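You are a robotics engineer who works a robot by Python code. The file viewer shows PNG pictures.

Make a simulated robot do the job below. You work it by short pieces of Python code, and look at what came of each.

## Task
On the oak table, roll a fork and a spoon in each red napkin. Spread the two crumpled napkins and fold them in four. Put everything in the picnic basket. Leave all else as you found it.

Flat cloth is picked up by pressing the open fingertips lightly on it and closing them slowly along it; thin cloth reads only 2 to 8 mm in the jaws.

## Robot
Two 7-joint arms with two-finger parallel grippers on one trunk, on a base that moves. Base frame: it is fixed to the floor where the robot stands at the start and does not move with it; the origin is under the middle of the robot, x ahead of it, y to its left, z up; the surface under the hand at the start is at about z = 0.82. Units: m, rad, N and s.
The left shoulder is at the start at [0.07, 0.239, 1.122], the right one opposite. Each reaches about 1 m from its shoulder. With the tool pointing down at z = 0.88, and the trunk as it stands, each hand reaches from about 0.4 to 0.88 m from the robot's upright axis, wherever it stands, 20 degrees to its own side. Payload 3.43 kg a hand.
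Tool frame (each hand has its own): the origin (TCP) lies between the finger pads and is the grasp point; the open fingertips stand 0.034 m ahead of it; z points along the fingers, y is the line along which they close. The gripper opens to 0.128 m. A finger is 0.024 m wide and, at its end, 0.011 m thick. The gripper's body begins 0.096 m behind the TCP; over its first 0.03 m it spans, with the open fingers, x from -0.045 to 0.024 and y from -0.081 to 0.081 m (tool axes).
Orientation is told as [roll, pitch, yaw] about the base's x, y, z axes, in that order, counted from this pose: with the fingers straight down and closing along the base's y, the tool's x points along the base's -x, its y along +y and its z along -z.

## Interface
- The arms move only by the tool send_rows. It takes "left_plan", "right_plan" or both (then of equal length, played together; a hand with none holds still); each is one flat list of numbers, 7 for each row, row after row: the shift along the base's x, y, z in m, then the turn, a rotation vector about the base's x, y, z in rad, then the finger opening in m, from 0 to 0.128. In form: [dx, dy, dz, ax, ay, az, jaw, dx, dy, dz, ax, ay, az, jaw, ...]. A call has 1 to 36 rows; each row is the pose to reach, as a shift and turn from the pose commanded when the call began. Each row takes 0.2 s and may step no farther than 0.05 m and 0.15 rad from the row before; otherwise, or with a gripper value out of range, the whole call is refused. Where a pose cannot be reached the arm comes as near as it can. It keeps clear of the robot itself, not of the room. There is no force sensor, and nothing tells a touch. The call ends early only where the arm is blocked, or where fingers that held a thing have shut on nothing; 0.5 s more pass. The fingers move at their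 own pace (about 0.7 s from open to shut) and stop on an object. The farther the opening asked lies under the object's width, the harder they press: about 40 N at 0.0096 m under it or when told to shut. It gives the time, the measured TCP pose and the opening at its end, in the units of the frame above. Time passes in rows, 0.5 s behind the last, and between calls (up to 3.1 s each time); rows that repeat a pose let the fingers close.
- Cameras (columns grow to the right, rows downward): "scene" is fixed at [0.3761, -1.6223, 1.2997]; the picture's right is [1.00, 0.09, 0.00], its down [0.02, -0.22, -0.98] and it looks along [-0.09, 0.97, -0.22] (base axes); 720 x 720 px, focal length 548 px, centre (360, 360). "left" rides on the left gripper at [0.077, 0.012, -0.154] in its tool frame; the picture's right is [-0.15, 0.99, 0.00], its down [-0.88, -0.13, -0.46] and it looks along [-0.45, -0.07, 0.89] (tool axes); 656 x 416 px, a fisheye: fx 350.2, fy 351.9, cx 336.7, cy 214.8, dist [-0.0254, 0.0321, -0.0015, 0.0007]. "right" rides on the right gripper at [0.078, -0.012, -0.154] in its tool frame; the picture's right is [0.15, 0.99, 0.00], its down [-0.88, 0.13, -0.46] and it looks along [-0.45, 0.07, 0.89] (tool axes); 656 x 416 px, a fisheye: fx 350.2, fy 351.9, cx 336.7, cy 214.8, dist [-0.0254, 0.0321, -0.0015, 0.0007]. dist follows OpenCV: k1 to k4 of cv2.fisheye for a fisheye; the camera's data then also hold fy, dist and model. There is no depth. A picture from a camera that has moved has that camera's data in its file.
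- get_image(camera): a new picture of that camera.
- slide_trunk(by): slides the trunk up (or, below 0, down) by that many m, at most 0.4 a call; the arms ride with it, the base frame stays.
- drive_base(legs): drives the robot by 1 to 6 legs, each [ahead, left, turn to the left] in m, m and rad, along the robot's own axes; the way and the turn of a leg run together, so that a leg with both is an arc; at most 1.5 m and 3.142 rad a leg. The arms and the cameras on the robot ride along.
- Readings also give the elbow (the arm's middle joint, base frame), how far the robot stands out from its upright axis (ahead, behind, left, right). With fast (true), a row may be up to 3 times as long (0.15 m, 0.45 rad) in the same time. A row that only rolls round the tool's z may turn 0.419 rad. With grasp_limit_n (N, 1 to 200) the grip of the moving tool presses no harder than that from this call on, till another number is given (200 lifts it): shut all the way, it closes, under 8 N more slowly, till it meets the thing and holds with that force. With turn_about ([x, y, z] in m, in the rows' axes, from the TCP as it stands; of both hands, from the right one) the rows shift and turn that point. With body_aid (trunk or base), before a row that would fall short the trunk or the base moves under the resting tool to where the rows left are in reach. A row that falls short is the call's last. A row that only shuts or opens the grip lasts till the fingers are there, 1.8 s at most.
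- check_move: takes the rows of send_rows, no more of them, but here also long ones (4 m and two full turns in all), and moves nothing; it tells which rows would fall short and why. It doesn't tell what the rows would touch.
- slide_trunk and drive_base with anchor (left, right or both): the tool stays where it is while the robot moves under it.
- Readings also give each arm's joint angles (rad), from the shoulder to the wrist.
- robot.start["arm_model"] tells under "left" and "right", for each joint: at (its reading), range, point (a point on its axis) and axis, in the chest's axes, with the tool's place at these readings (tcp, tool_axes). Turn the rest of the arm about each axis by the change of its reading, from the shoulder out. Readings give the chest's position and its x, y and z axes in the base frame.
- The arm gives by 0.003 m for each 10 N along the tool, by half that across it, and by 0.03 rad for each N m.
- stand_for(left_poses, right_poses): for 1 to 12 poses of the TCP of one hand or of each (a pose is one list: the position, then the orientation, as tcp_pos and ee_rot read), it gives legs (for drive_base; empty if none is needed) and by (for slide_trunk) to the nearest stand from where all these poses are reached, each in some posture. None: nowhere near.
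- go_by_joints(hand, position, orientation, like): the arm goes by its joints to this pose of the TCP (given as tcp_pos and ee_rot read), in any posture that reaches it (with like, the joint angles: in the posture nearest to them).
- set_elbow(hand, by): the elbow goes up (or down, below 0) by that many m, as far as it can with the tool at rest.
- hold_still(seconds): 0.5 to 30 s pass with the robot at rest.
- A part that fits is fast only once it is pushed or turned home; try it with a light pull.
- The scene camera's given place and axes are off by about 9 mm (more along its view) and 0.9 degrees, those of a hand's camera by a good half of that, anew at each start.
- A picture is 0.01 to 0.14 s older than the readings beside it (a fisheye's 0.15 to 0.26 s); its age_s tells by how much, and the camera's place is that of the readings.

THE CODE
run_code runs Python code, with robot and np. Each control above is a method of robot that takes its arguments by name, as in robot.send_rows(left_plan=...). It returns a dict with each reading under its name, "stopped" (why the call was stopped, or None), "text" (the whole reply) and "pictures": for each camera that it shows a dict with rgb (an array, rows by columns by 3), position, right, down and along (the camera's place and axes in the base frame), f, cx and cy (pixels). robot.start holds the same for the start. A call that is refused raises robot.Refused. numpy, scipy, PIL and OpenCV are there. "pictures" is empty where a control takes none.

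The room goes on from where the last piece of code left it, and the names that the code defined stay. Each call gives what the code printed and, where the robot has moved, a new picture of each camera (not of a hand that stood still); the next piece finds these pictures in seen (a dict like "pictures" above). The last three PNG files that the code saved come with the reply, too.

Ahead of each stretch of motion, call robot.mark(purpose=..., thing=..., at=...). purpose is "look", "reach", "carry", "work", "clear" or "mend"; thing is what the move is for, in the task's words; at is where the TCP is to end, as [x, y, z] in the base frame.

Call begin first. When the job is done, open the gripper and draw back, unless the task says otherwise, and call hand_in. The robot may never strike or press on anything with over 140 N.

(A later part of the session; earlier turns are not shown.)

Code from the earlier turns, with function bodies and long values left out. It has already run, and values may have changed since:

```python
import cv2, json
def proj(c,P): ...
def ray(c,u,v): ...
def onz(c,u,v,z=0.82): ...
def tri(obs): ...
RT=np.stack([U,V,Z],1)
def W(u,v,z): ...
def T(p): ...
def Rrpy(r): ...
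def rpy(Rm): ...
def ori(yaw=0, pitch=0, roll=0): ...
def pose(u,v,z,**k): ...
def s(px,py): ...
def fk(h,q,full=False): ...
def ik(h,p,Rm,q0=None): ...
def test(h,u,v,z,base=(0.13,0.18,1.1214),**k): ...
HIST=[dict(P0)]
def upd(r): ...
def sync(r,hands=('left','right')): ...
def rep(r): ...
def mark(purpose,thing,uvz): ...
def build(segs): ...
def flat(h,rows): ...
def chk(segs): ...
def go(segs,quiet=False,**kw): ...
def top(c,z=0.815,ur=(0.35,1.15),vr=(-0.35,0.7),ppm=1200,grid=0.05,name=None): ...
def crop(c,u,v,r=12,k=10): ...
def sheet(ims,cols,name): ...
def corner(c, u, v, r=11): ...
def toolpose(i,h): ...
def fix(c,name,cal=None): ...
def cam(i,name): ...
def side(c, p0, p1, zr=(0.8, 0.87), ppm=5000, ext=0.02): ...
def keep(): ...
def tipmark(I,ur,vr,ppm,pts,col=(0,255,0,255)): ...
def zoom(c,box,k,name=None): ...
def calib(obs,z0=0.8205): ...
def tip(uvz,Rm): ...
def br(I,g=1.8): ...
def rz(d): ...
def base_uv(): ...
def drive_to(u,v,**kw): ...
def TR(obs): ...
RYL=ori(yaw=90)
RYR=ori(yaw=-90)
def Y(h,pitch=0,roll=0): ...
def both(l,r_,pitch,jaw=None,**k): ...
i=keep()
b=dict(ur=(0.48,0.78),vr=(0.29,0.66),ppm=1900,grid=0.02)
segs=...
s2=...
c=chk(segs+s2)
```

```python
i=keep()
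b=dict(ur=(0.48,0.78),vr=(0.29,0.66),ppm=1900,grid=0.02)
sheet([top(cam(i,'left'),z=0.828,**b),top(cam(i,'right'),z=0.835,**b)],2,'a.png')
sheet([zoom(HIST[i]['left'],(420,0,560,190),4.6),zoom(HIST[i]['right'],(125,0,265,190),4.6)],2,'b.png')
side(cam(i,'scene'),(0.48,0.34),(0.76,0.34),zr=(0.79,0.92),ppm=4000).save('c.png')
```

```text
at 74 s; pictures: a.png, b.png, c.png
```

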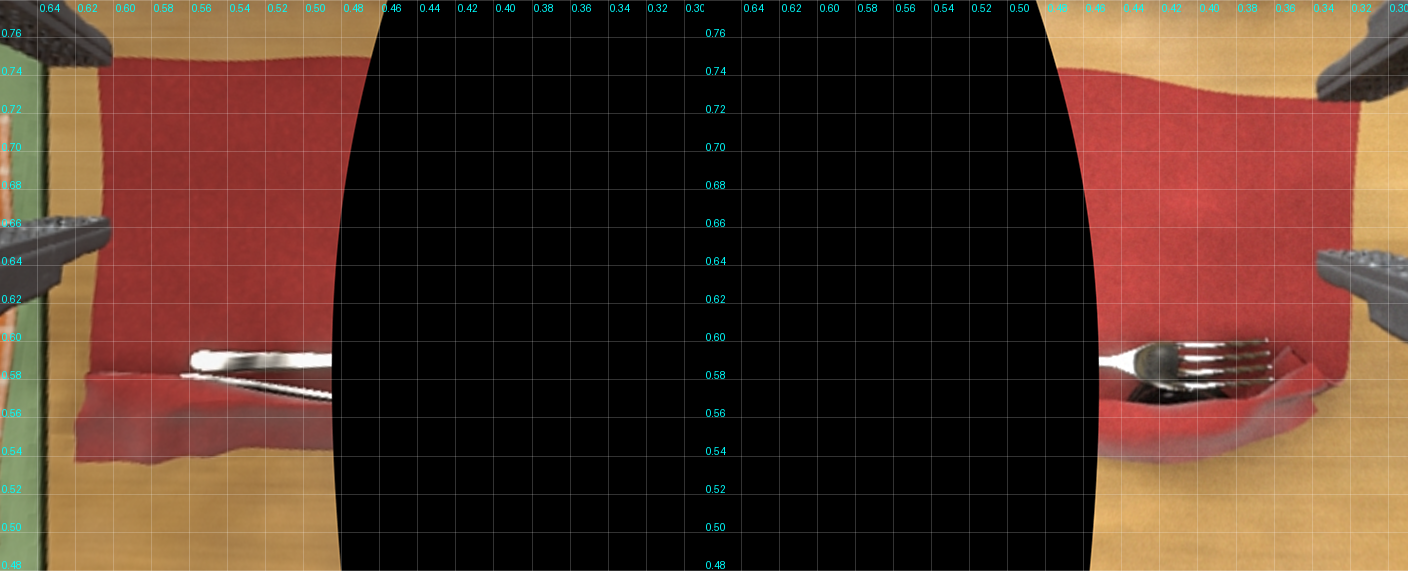

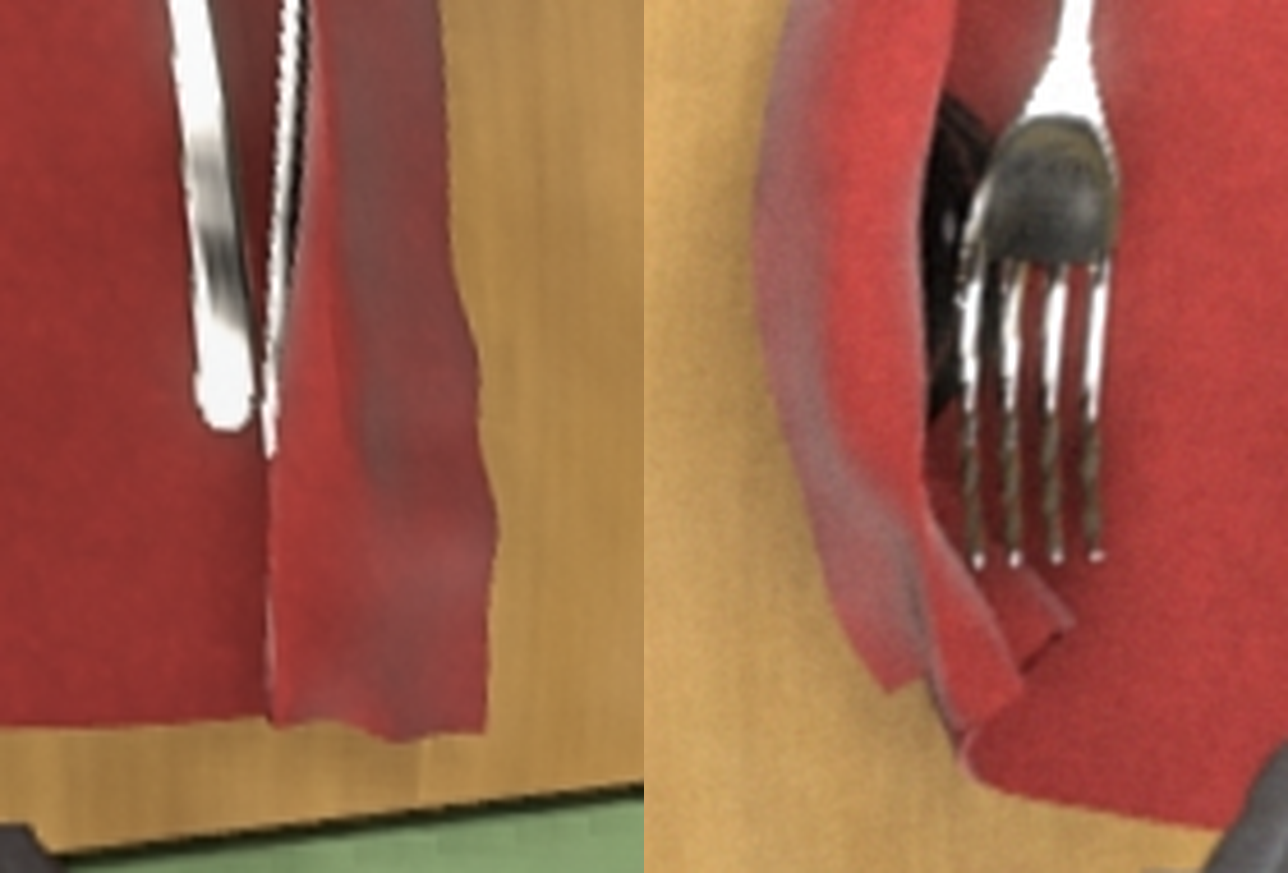

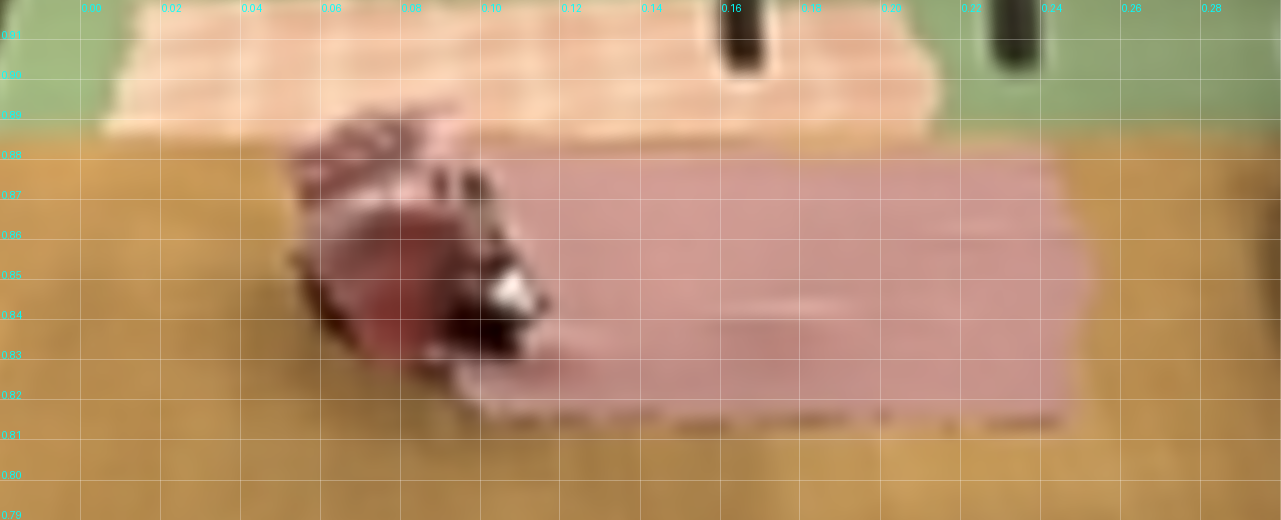

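```python
mark('reach','left red napkin',(0.568,0.478,0.92))
segs=[dict(right=((0.64,0.25,0.955),ori(yaw=-45),None),left=((0.66,0.56,0.93),None,0.07)),
      dict(right=((0.58,0.16,0.96),ori(yaw=0,roll=12),0.06),left=((0.568,0.478,0.92),RYL,0.085))]
c=chk(segs)
if 'every row' in c['text']:
    r=go(segs,quiet=True); r=drive_to(0.12,0.42,anchor='both')
```

```text
12 rows: every row is in reach
t 80.8 stopped: None
left uvz [0.5692 0.4765 0.9208] err mm [0. 0. 0.] rot err [0. 0. 0.] jaw 0.0855 q [ 2.26  0.26 -2.24  2.19 -1.18  0.87 -0.02]
right uvz [0.5809 0.1583 0.9603] err mm [0. 0. 0.] rot err [0. 0. 0.] jaw 0.0594 q [ 1.99  1.07 -1.84  2.25 -1.27  1.34 -2.  ]
base (array([0.12051245, 0.41840427]), -0.127)
at 81 s; pictures: scene, right, left
```

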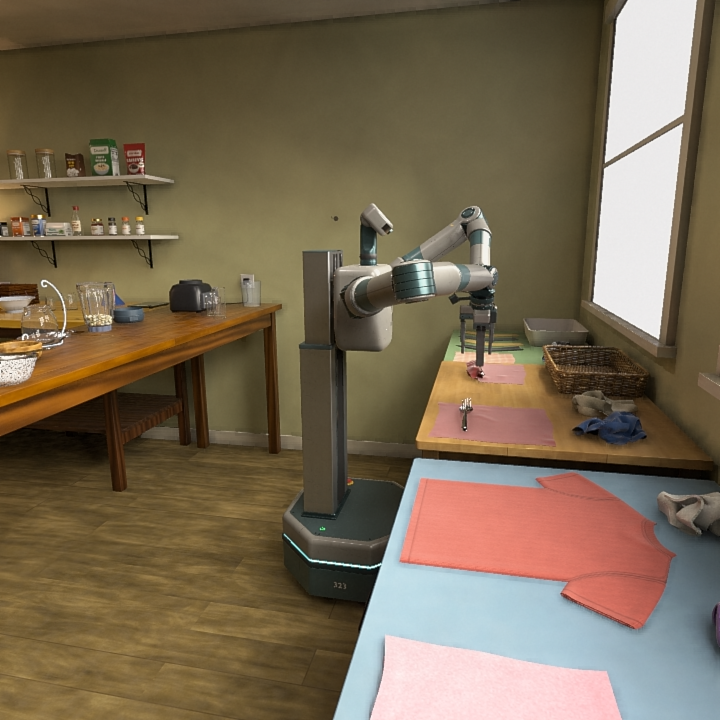

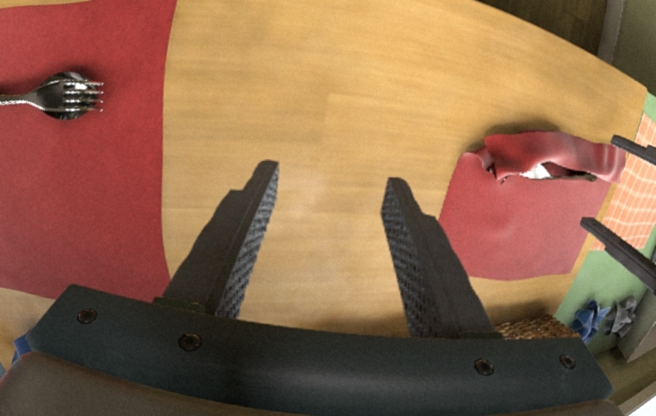

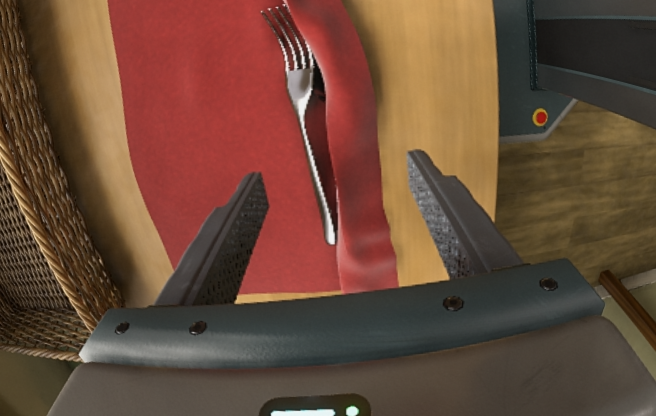

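```python
i=keep(); print(i)
b=dict(ur=(0.50,0.66),vr=(0.30,0.66),ppm=3200,grid=0.02)
sheet([top(cam(i,'left'),z=0.835,**b),top(cam(i,'right'),z=0.835,**b)],1,'a.png')
zoom(HIST[i]['right'],(440,110,640,210),6,'b.png')
zoom(HIST[i]['left'],(240,0,420,300),3.3,'c.png')
```

```text
19
at 81 s; pictures: a.png, b.png, c.png
```

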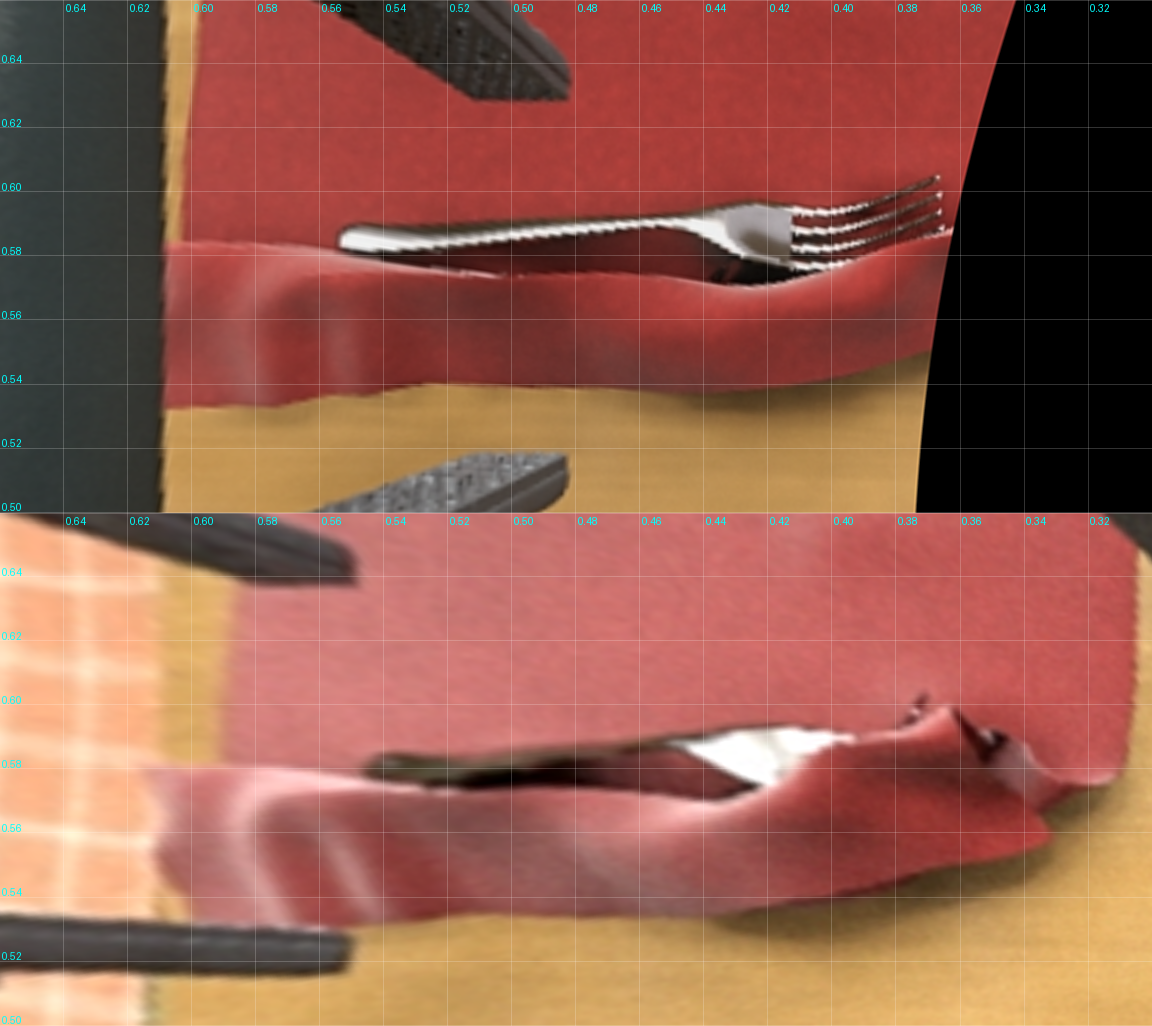

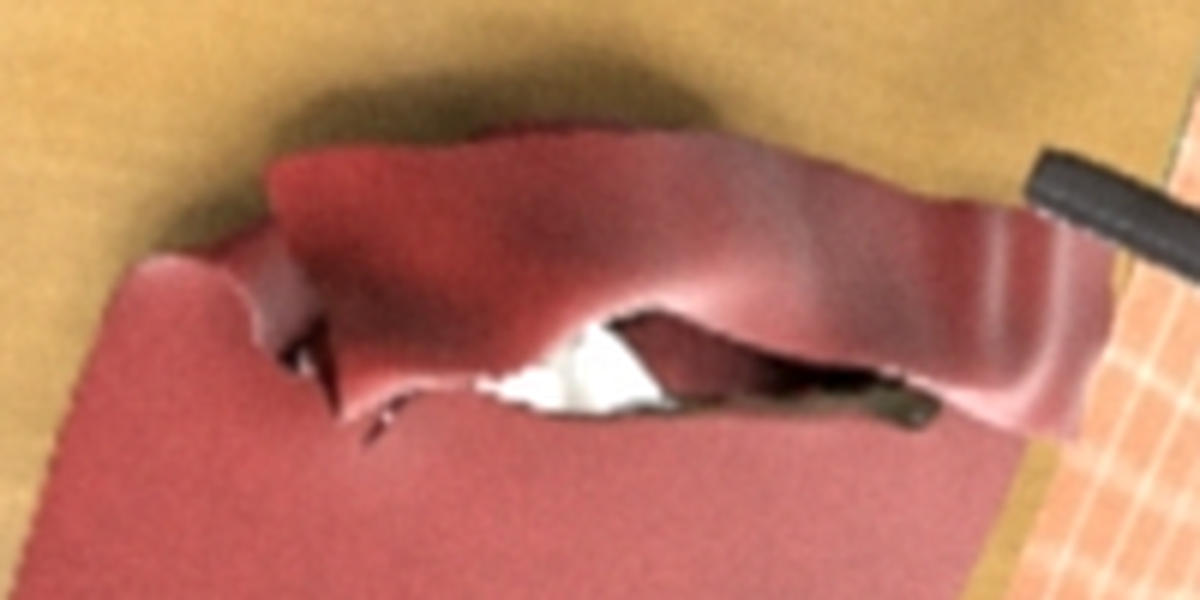

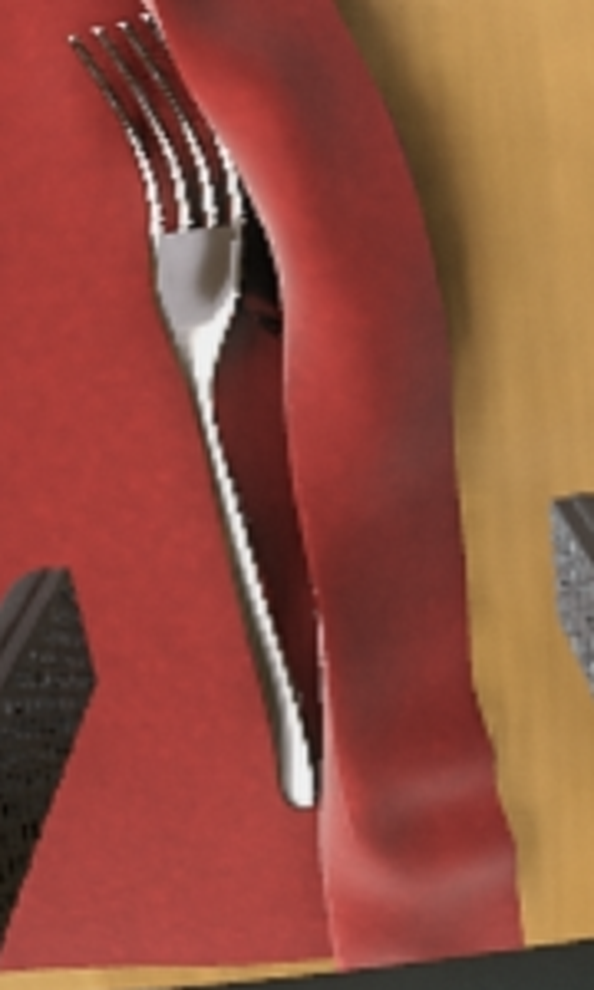

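```python
mark('reach','left red napkin',(0.735,0.578,0.853))
segs=[dict(left=((0.735,0.578,0.90),RYL,0.04),right=((0.72,0.352,0.90),RYR,0.04))]
s2=[both((0.715,0.578,0.821),(0.70,0.352,0.821),0),both((0.60,0.578,0.92),(0.585,0.352,0.92),0),both((0.47,0.578,0.85),(0.455,0.352,0.85),0),both((0.455,0.578,0.83),(0.44,0.352,0.83),0)]
c=chk(segs+s2)
r=go(segs)
```

```text
23 rows: left hand would fall short: row 22, 23 (row 22: joint 4 at its end (1 is at the shoulder); short by 0.027 m and 0.0 rad; the last pose is in reach with the trunk moved by 0.15 m; with body_aid the robot looks for a place from which the rows are in reach)
right hand would fall short: row 23 (row 23: joint 4 at its end (1 is at the shoulder); short by 0.014 m and 0.0 rad; the last pose is in reach with the trunk moved by -0.1 m; with body_aid the robot looks for a place from which the rows are in reach)
t 84.5 stopped: None
left uvz [0.7357 0.5785 0.8993] err mm [ 0.7  0.5 -0.7] rot err [ 0.002  0.005 -0.001] jaw 0.0403 q [ 2.01  0.49 -2.17  1.75 -1.23  1.15 -0.51]
right uvz [0.7203 0.3528 0.9   ] err mm [0.3 0.8 0. ] rot err [-0.002  0.002  0.   ] jaw 0.0403 q [ 1.9   0.36 -1.97  1.73 -1.3   1.25 -0.31]
at 84 s; pictures: scene, right, left
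```

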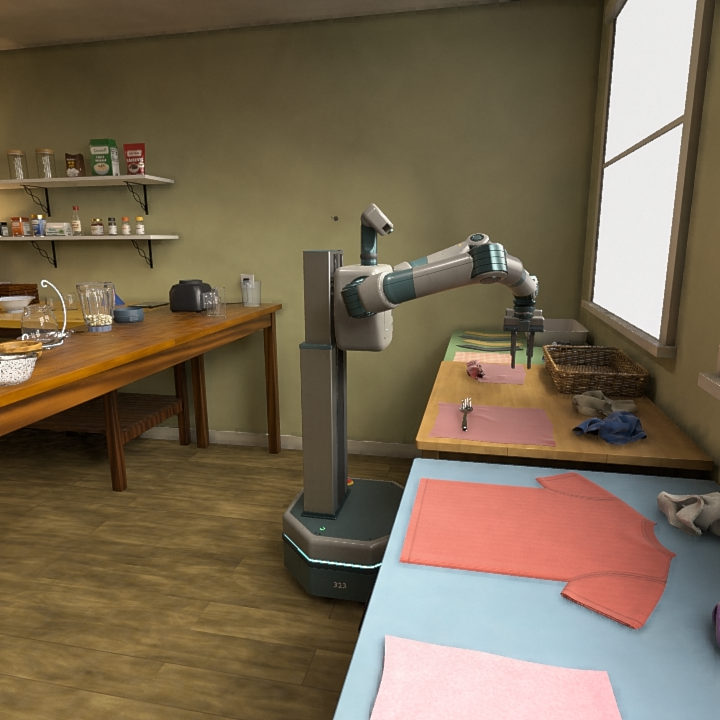

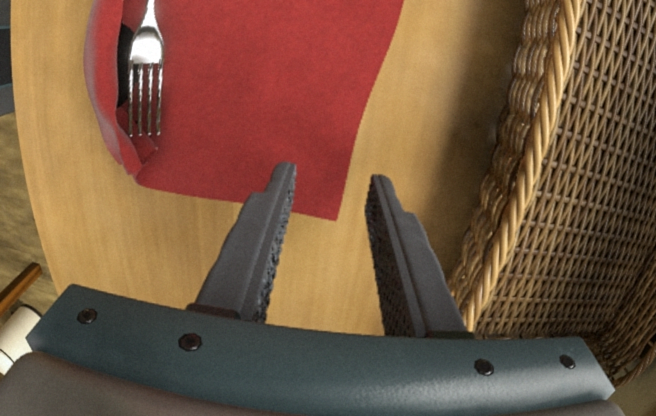

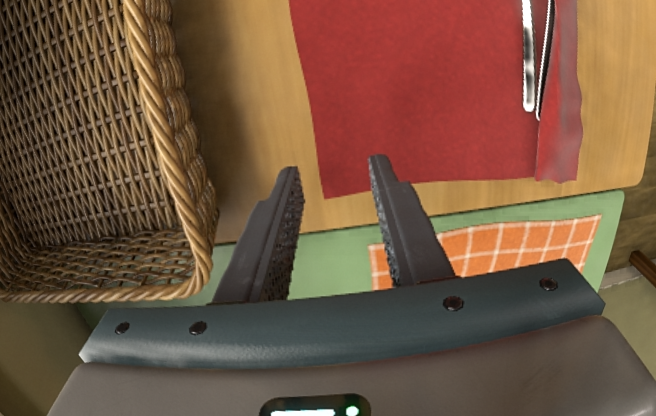

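```python
i=keep()
b=dict(ur=(0.50,0.80),vr=(0.44,0.66),ppm=2600,grid=0.02); b2=dict(ur=(0.50,0.80),vr=(0.28,0.50),ppm=2600,grid=0.02)
sheet([top(cam(i,'left'),z=0.8212,**b),top(cam(i,'right'),z=0.8212,**b2)],2,'a.png')
def redness(c,pts):
    uv=proj(c,np.asarray(pts)@RT.T).astype(np.float32).reshape(1,-1,2)
    px=cv2.remap(c['rgb'],uv[...,0],uv[...,1],cv2.INTER_LINEAR)[0].astype(float); return px
def edge_u(c,v,u0,u1,z=0.8212):
    us=np.linspace(u0,u1,200); px=redness(c,np.stack([us,np.full(200,v),np.full(200,z)],1)); g=px[:,1]/(px[:,0]+1)
    th=(g[:15].mean()+g[-15:].mean())/2; k=np.argmax((g>th) if g[0]<th else (g<th)); return round(us[k],4)
print([edge_u(cam(i,'left'),v,0.735,0.76) for v in (0.55,0.565,0.578,0.59)],[edge_u(cam(i,'right'),v,0.715,0.742) for v in (0.34,0.352,0.365,0.38)])
```

```text
[np.float64(0.7489), np.float64(0.7496), np.float64(0.7501), np.float64(0.7507)] [np.float64(0.7311), np.float64(0.732), np.float64(0.7325), np.float64(0.7339)]
at 84 s; pictures: a.png
```

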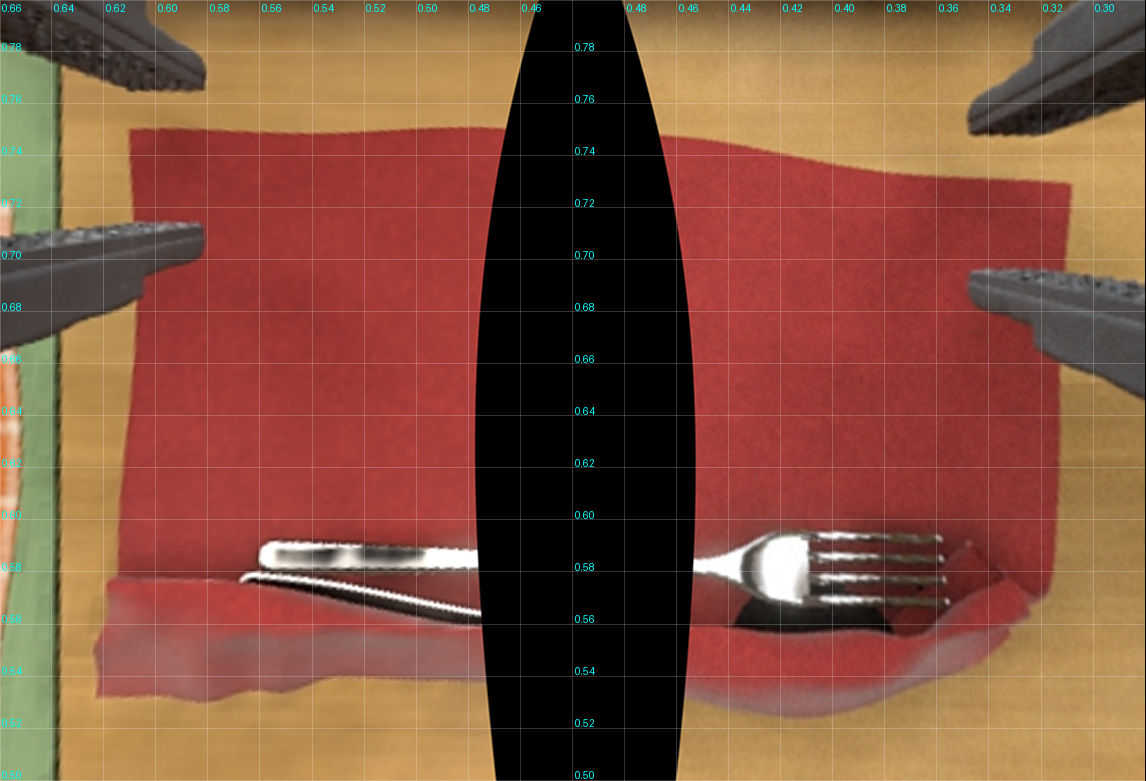

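```python
segs=[dict(left=((0.7375,0.576,0.865),RYL,0.04),right=((0.7197,0.352,0.865),RYR,0.04),step=0.018),
      dict(left=((0.7375,0.576,0.852),None,None),right=((0.7197,0.352,0.852),None,None),step=0.007),
      dict(left=(None,None,None),right=(None,None,None)),
      dict(left=((0.719,0.576,0.852),None,0.0),right=((0.701,0.352,0.852),None,0.0),n=8)]
r=go(segs,grasp_limit_n=25)
```

```text
t 87.8 stopped: None
left uvz [0.721  0.5758 0.8548] err mm [ 2.  -0.2  2.8] rot err [-0.002 -0.005  0.006] jaw 0.002 q [ 1.96  0.49 -2.21  1.81 -1.31  1.07 -0.43]
right uvz [0.7015 0.3536 0.8547] err mm [0.5 1.6 2.7] rot err [-0.003 -0.002  0.003] jaw 0.002 q [ 1.84  0.36 -2.    1.79 -1.39  1.2  -0.23]
at 88 s; pictures: scene, right, left
```

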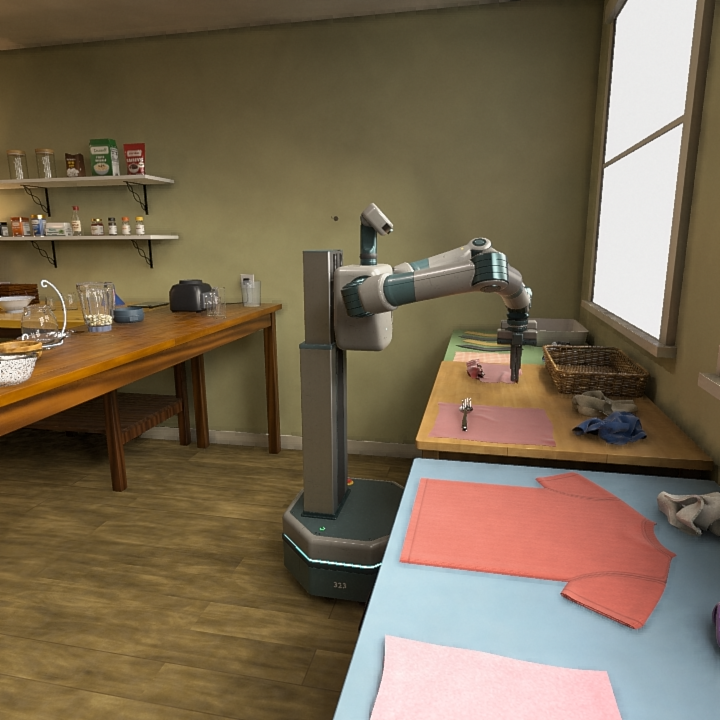

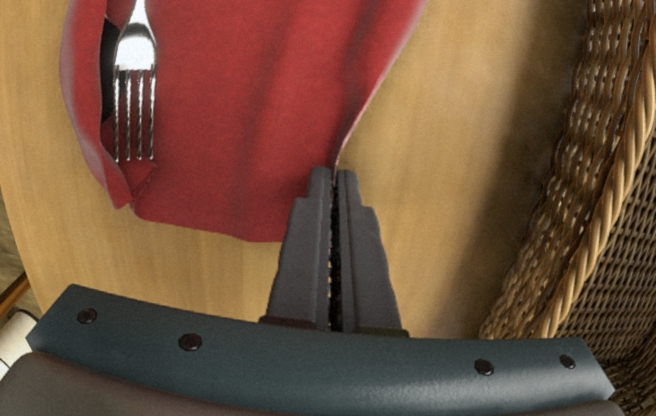

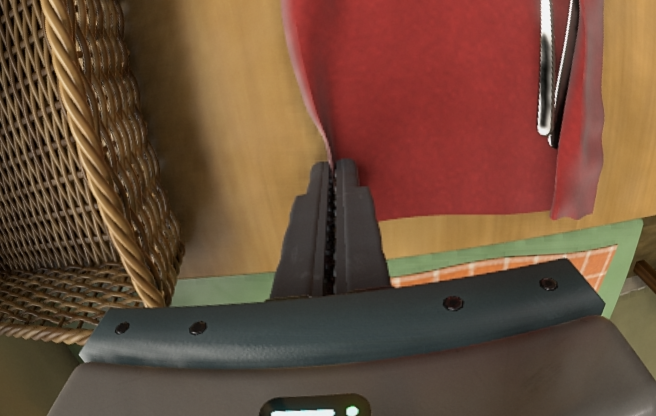

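```python
mark('work','left red napkin',(0.46,0.576,0.86))
def arc(c,rad,a): return (c+rad*np.cos(np.radians(a)),0.823+rad*np.sin(np.radians(a)))
segs=[]
for a in (15,35,55,75,95):
    ul,zl=arc(0.598,0.119,a); ur_,zr_=arc(0.598,0.101,a)
    segs.append(both((ul,0.576,zl),(ur_,0.352,zr_),-a/12,step=0.03))
r=go(segs,quiet=True)
r=robot.slide_trunk(by=0.13,anchor='both'); sync(r); rep(r)
s2=[both((0.545,0.576,0.925),(0.548,0.352,0.913),-10),both((0.50,0.576,0.885),(0.505,0.352,0.882),-12),both((0.458,0.576,0.83),(0.46,0.352,0.83),-12)]
chk(s2)
```

```text
t 92.8 stopped: None
left uvz [0.5842 0.5768 0.9739] err mm [0. 0. 0.] rot err [0. 0. 0.] jaw 0.002 q [ 2.05  0.54 -2.29  2.35 -1.74  0.99  0.18]
right uvz [0.5849 0.3531 0.9566] err mm [0. 0. 0.] rot err [0. 0. 0.] jaw 0.002 q [ 1.88  0.35 -2.09  2.25 -1.74  1.11  0.32]
6 rows: left hand would fall short: row 3, 4, 5, 6 (row 3: joint 4 at its end (1 is at the shoulder); short by 0.02 m and 0.017 rad; the last pose is in reach with the trunk moved by 0.1 m; with body_aid the robot looks for a place from which the rows are in reach)
at 93 s; pictures: scene, right, left
```

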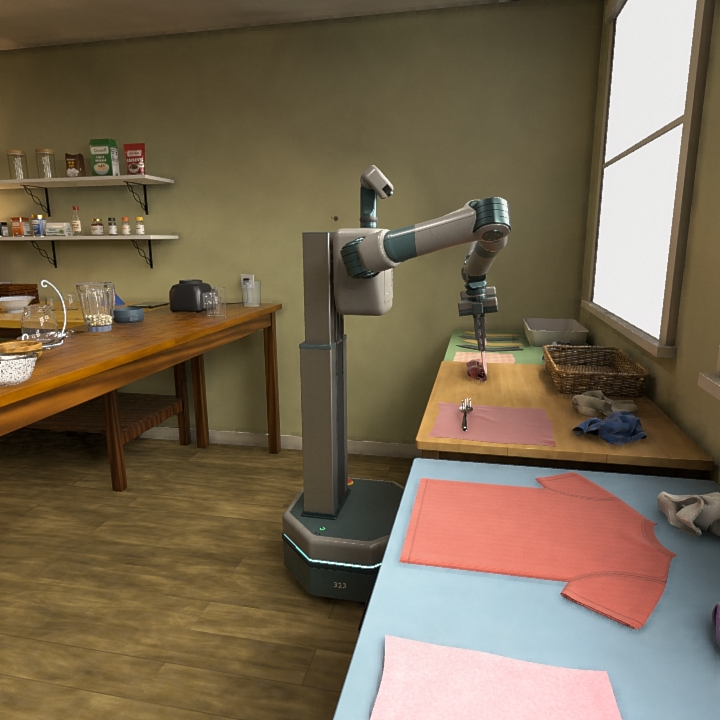

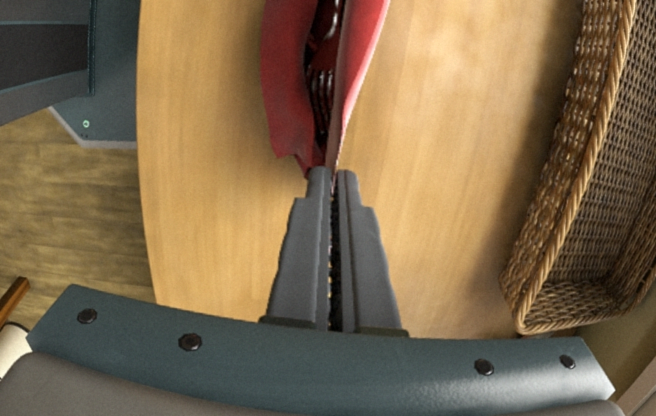

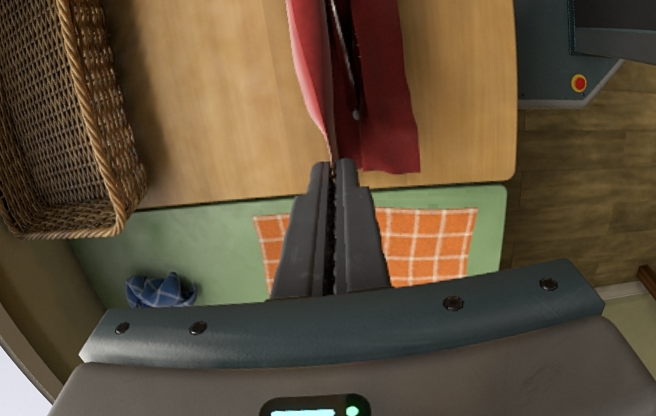

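```python
i=keep()
s2=[both((0.548,0.576,0.928),(0.55,0.352,0.914),-4,step=0.025),both((0.508,0.576,0.895),(0.512,0.352,0.888),0,step=0.025),both((0.48,0.576,0.86),(0.483,0.352,0.86),0,step=0.025),both((0.458,0.576,0.83),(0.46,0.352,0.832),0,step=0.02)]
chk(s2)
b=dict(ur=(0.48,0.66),vr=(0.44,0.66),ppm=3000,grid=0.02); b2=dict(ur=(0.48,0.66),vr=(0.28,0.50),ppm=3000,grid=0.02)
sheet([br(top(cam(i,'left'),z=0.83,**b),1.5),br(top(cam(i,'right'),z=0.84,**b2),1.5)],2,'a.png')
side(cam(i,'scene'),(0.48,0.34),(0.70,0.34),zr=(0.79,0.95),ppm=4000).save('c.png')
```

```text
8 rows: every row is in reach
at 93 s; pictures: scene, a.png, c.png
```

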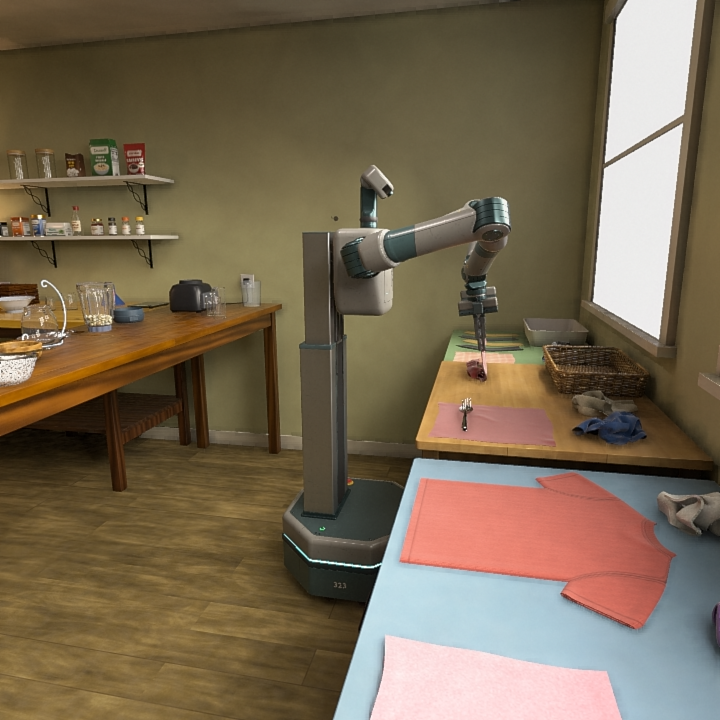

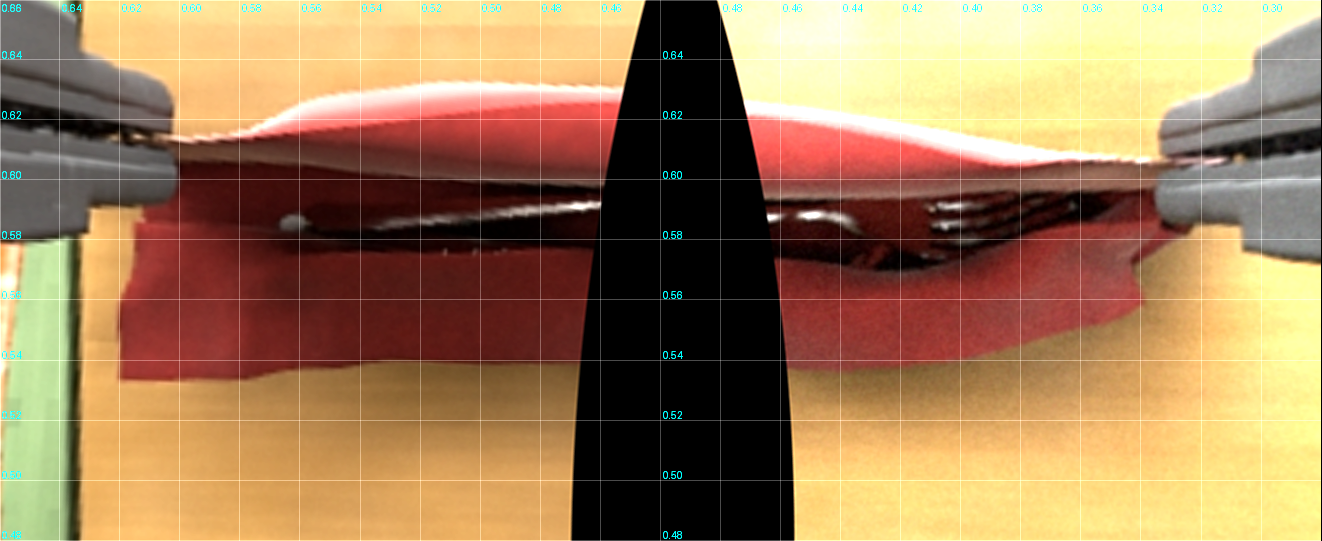

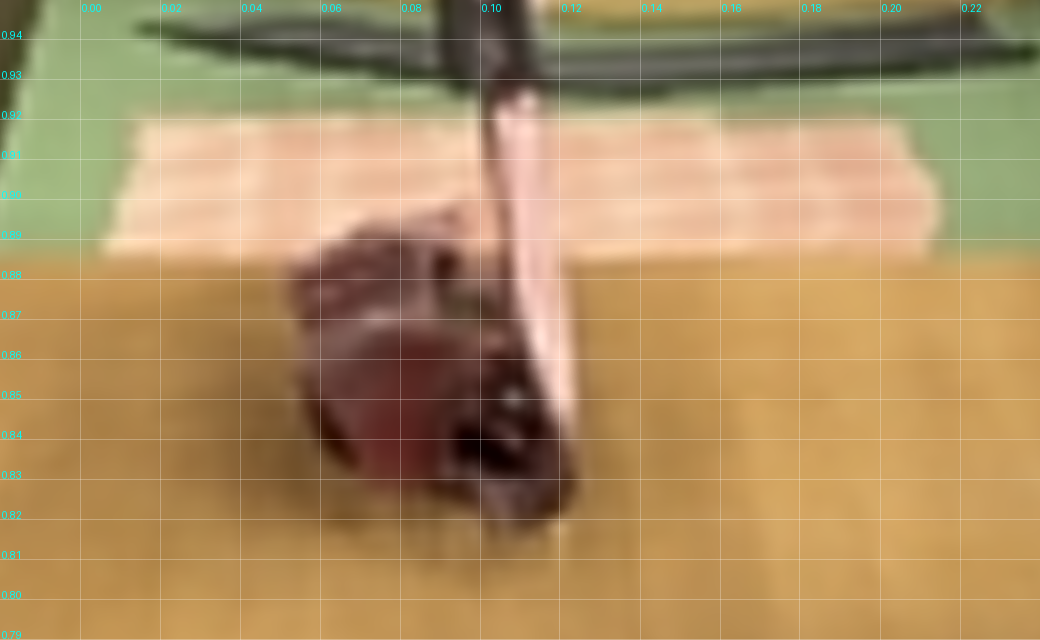

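```python
r=go(s2)
```

```text
t 95.9 stopped: None
left uvz [0.4582 0.575  0.8644] err mm [ 0.2 -1.   0.4] rot err [-0.004  0.002 -0.   ] jaw 0.002 q [ 1.61  0.56 -2.21  2.52 -2.09  1.2   0.48]
right uvz [0.4608 0.3515 0.8666] err mm [ 0.8 -0.5  0.6] rot err [ 0.002  0.004 -0.004] jaw 0.002 q [ 1.64  0.26 -2.17  2.41 -1.98  1.14  0.65]
at 96 s; pictures: scene, right, left
```

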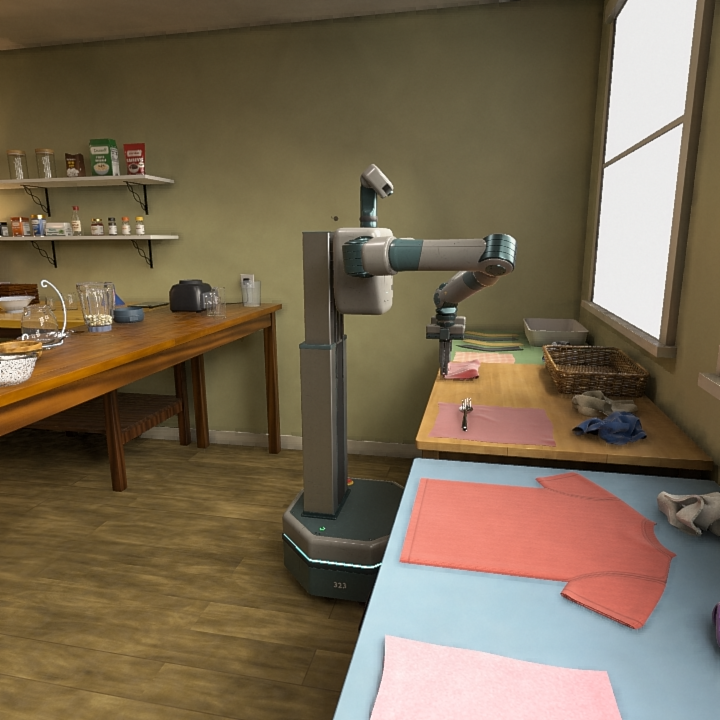

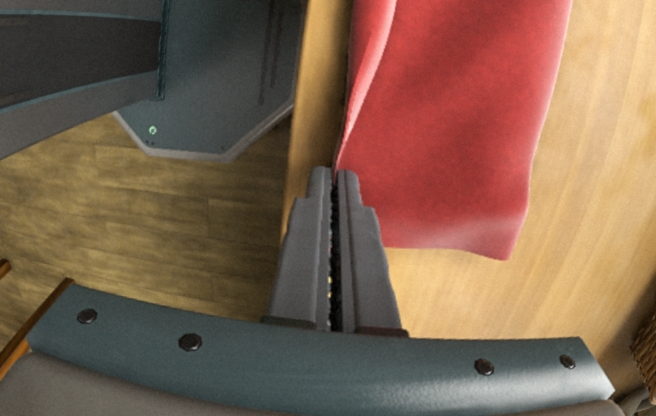

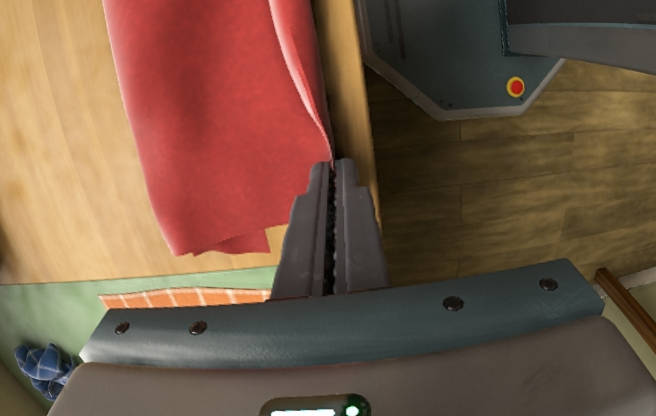

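```python
i=keep()
b=dict(ur=(0.42,0.64),vr=(0.44,0.68),ppm=2700,grid=0.02); b2=dict(ur=(0.42,0.64),vr=(0.27,0.50),ppm=2700,grid=0.02)
sheet([top(cam(i,'left'),z=0.833,**b),top(cam(i,'right'),z=0.838,**b2)],2,'a.png')
side(cam(i,'scene'),(0.44,0.34),(0.66,0.34),zr=(0.79,0.92),ppm=4500).save('c.png')
sheet([zoom(HIST[i]['left'],(90,0,400,280),2.2),zoom(HIST[i]['right'],(280,0,590,280),2.2)],2,'b.png')
```

```text
at 96 s; pictures: a.png, c.png, b.png
```

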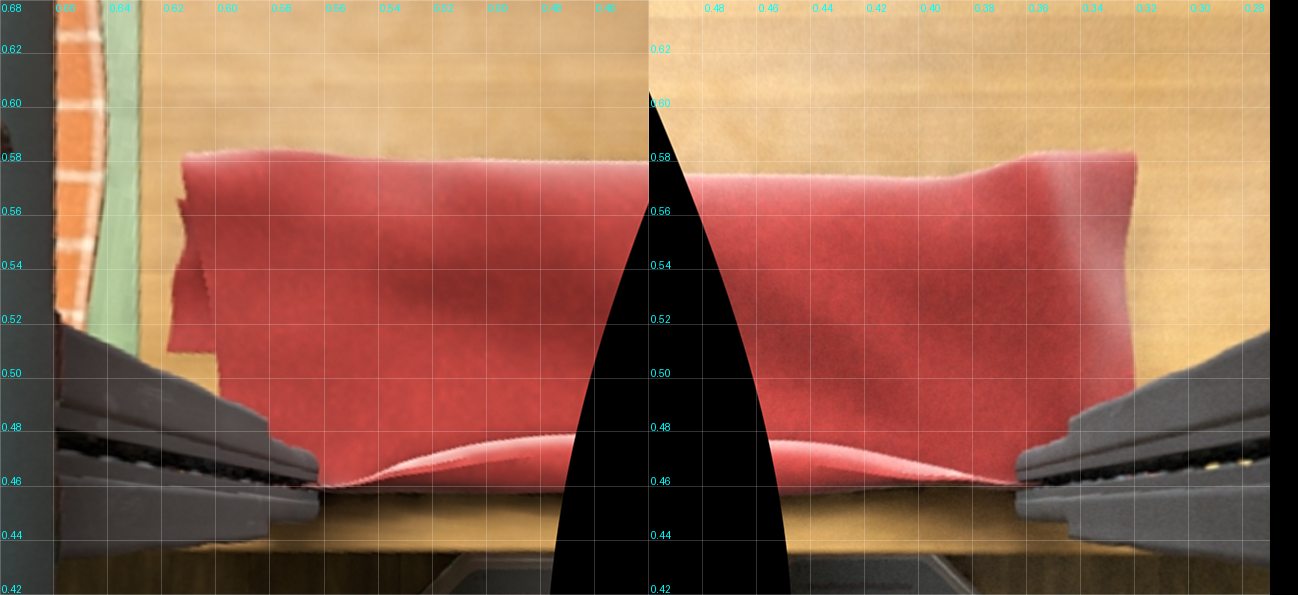

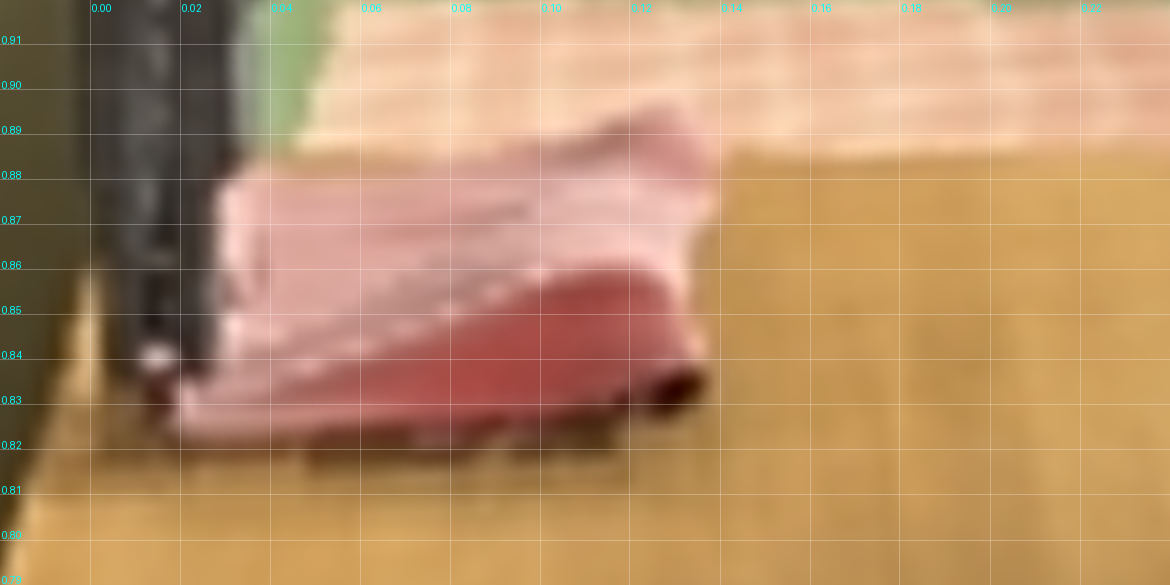

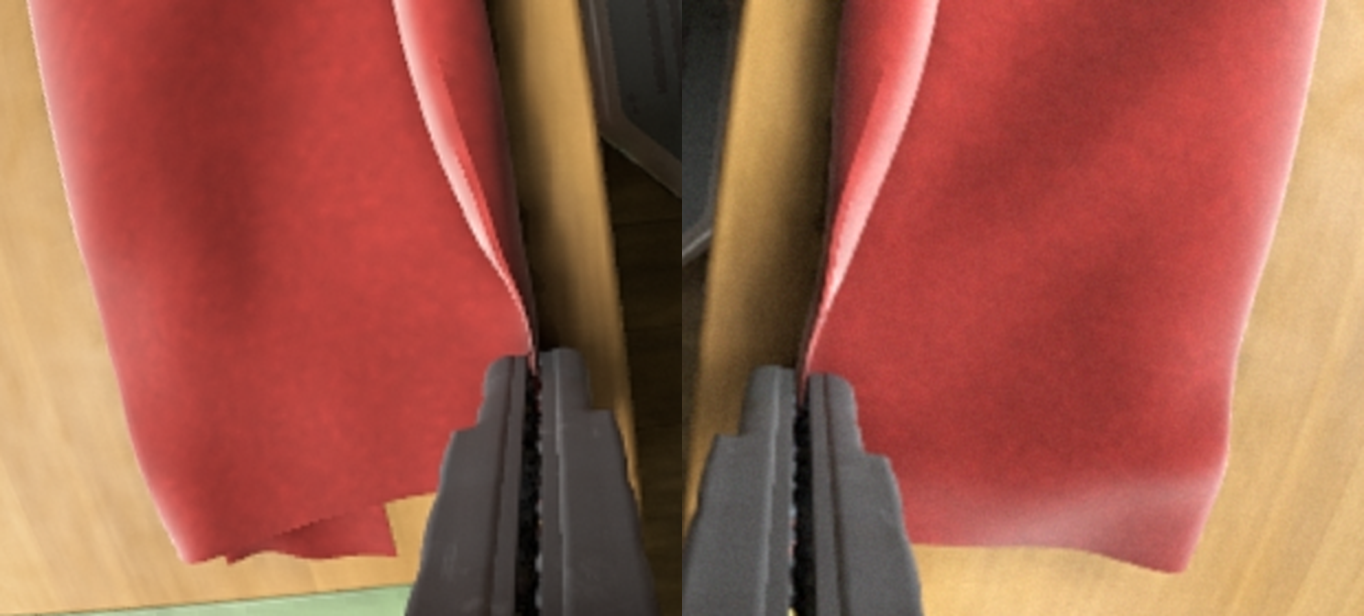

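```python
r=drive_to(0.02,0.42,anchor='both')
segs=[both((0.456,0.576,0.834),(0.458,0.352,0.835),-38),
      both((0.454,0.576,0.835),(0.456,0.352,0.836),-40,0.012,n=2),
      both((0.428,0.576,0.843),(0.43,0.352,0.844),-36,0.014,n=3)]
s2=[both((0.425,0.57,0.885),(0.427,0.34,0.89),-22,0.03),
    dict(left=((0.52,0.50,0.93),Y('left',-5),0.07),right=((0.50,0.24,0.95),ori(yaw=-45),0.04)),
    dict(left=((0.55,0.472,0.92),RYL,0.085),right=((0.56,0.17,0.96),ori(yaw=0,roll=12),0.04))]
c=chk(segs+s2)
if 'every row' in c['text']:
    r=go(segs,quiet=True); mark('reach','left red napkin',(0.55,0.472,0.857)); r=go(s2)
```

```text
t 99.0 stopped: None
left uvz [0.4561 0.5757 0.865 ] err mm [0. 0. 0.] rot err [0. 0. 0.] jaw 0.002 q [ 1.7   0.57 -2.21  2.26 -1.88  1.07  0.16]
right uvz [0.4599 0.3516 0.8663] err mm [0. 0. 0.] rot err [0. 0. 0.] jaw 0.002 q [ 1.71  0.32 -2.19  2.16 -1.8   1.02  0.3 ]
base (array([0.02204885, 0.41577169]), -0.121)
25 rows: left hand would fall short: row 4, 5, 6, 7, 8, 9, 10, 11, 12, 13 (row 4: joint 4 at its end (1 is at the shoulder); short by 0.003 m and 0.087 rad; another posture of the arm reaches the last pose; with body_aid the robot looks for a place from which the rows are in reach)
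right hand would fall short: row 10, 11, 12, 13, 14, 15, 16 (row 10: joint 4 at its end (1 is at the shoulder); short by 0.005 m and 0.017 rad; another posture of the arm reaches the last pose; with body_aid the robot looks for a place from which the rows are in reach)
at 99 s; pictures: scene
```

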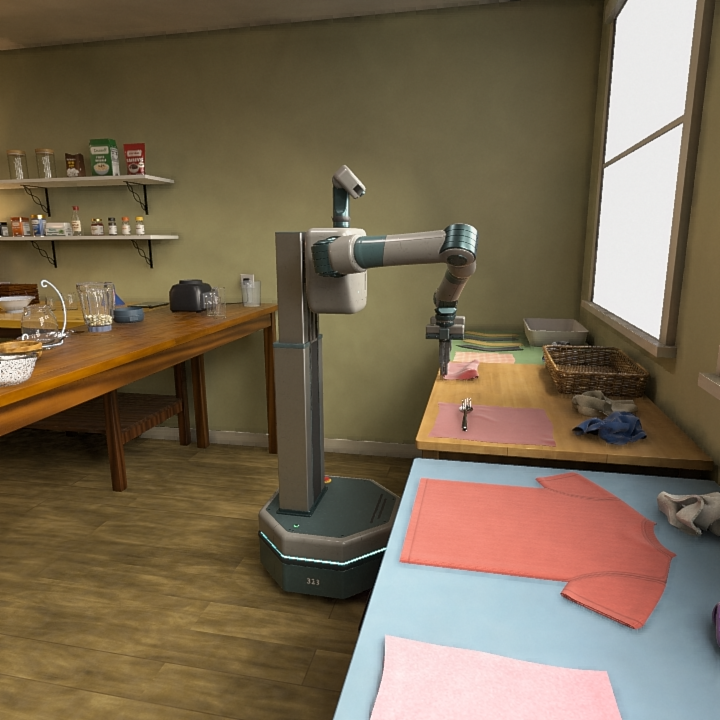

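```python
segs=[both((0.456,0.576,0.829),(0.458,0.352,0.830),-18),
      both((0.450,0.576,0.829),(0.452,0.352,0.830),-15,0.016,n=2),
      both((0.420,0.576,0.828),(0.422,0.352,0.828),-8,0.018,n=3)]
s2=[both((0.415,0.57,0.875),(0.417,0.34,0.88),-3,0.03),
    dict(left=((0.52,0.50,0.93),Y('left',0),0.07),right=((0.50,0.24,0.95),ori(yaw=-45),0.04)),
    dict(left=((0.55,0.472,0.92),RYL,0.085),right=((0.56,0.17,0.96),ori(yaw=0,roll=12),0.04))]
c=chk(segs+s2)
if 'every row' in c['text']:
    r=go(segs,quiet=True); mark('reach','left red napkin',(0.55,0.472,0.857)); r=go(s2)
```

```text
22 rows: every row is in reach
t 106.3 stopped: None
left uvz [0.5509 0.4712 0.9194] err mm [ 0.9 -0.8 -0.6] rot err [ 0.003  0.004 -0.001] jaw 0.0851 q [ 1.71  0.36 -1.99  1.91 -1.57  1.18 -0.04]
right uvz [0.5595 0.1702 0.9597] err mm [-0.5  0.2 -0.3] rot err [0.002 0.    0.001] jaw 0.0403 q [ 1.86  0.9  -2.12  2.02 -1.43  1.02 -2.13]
at 106 s; pictures: scene, right, left
```

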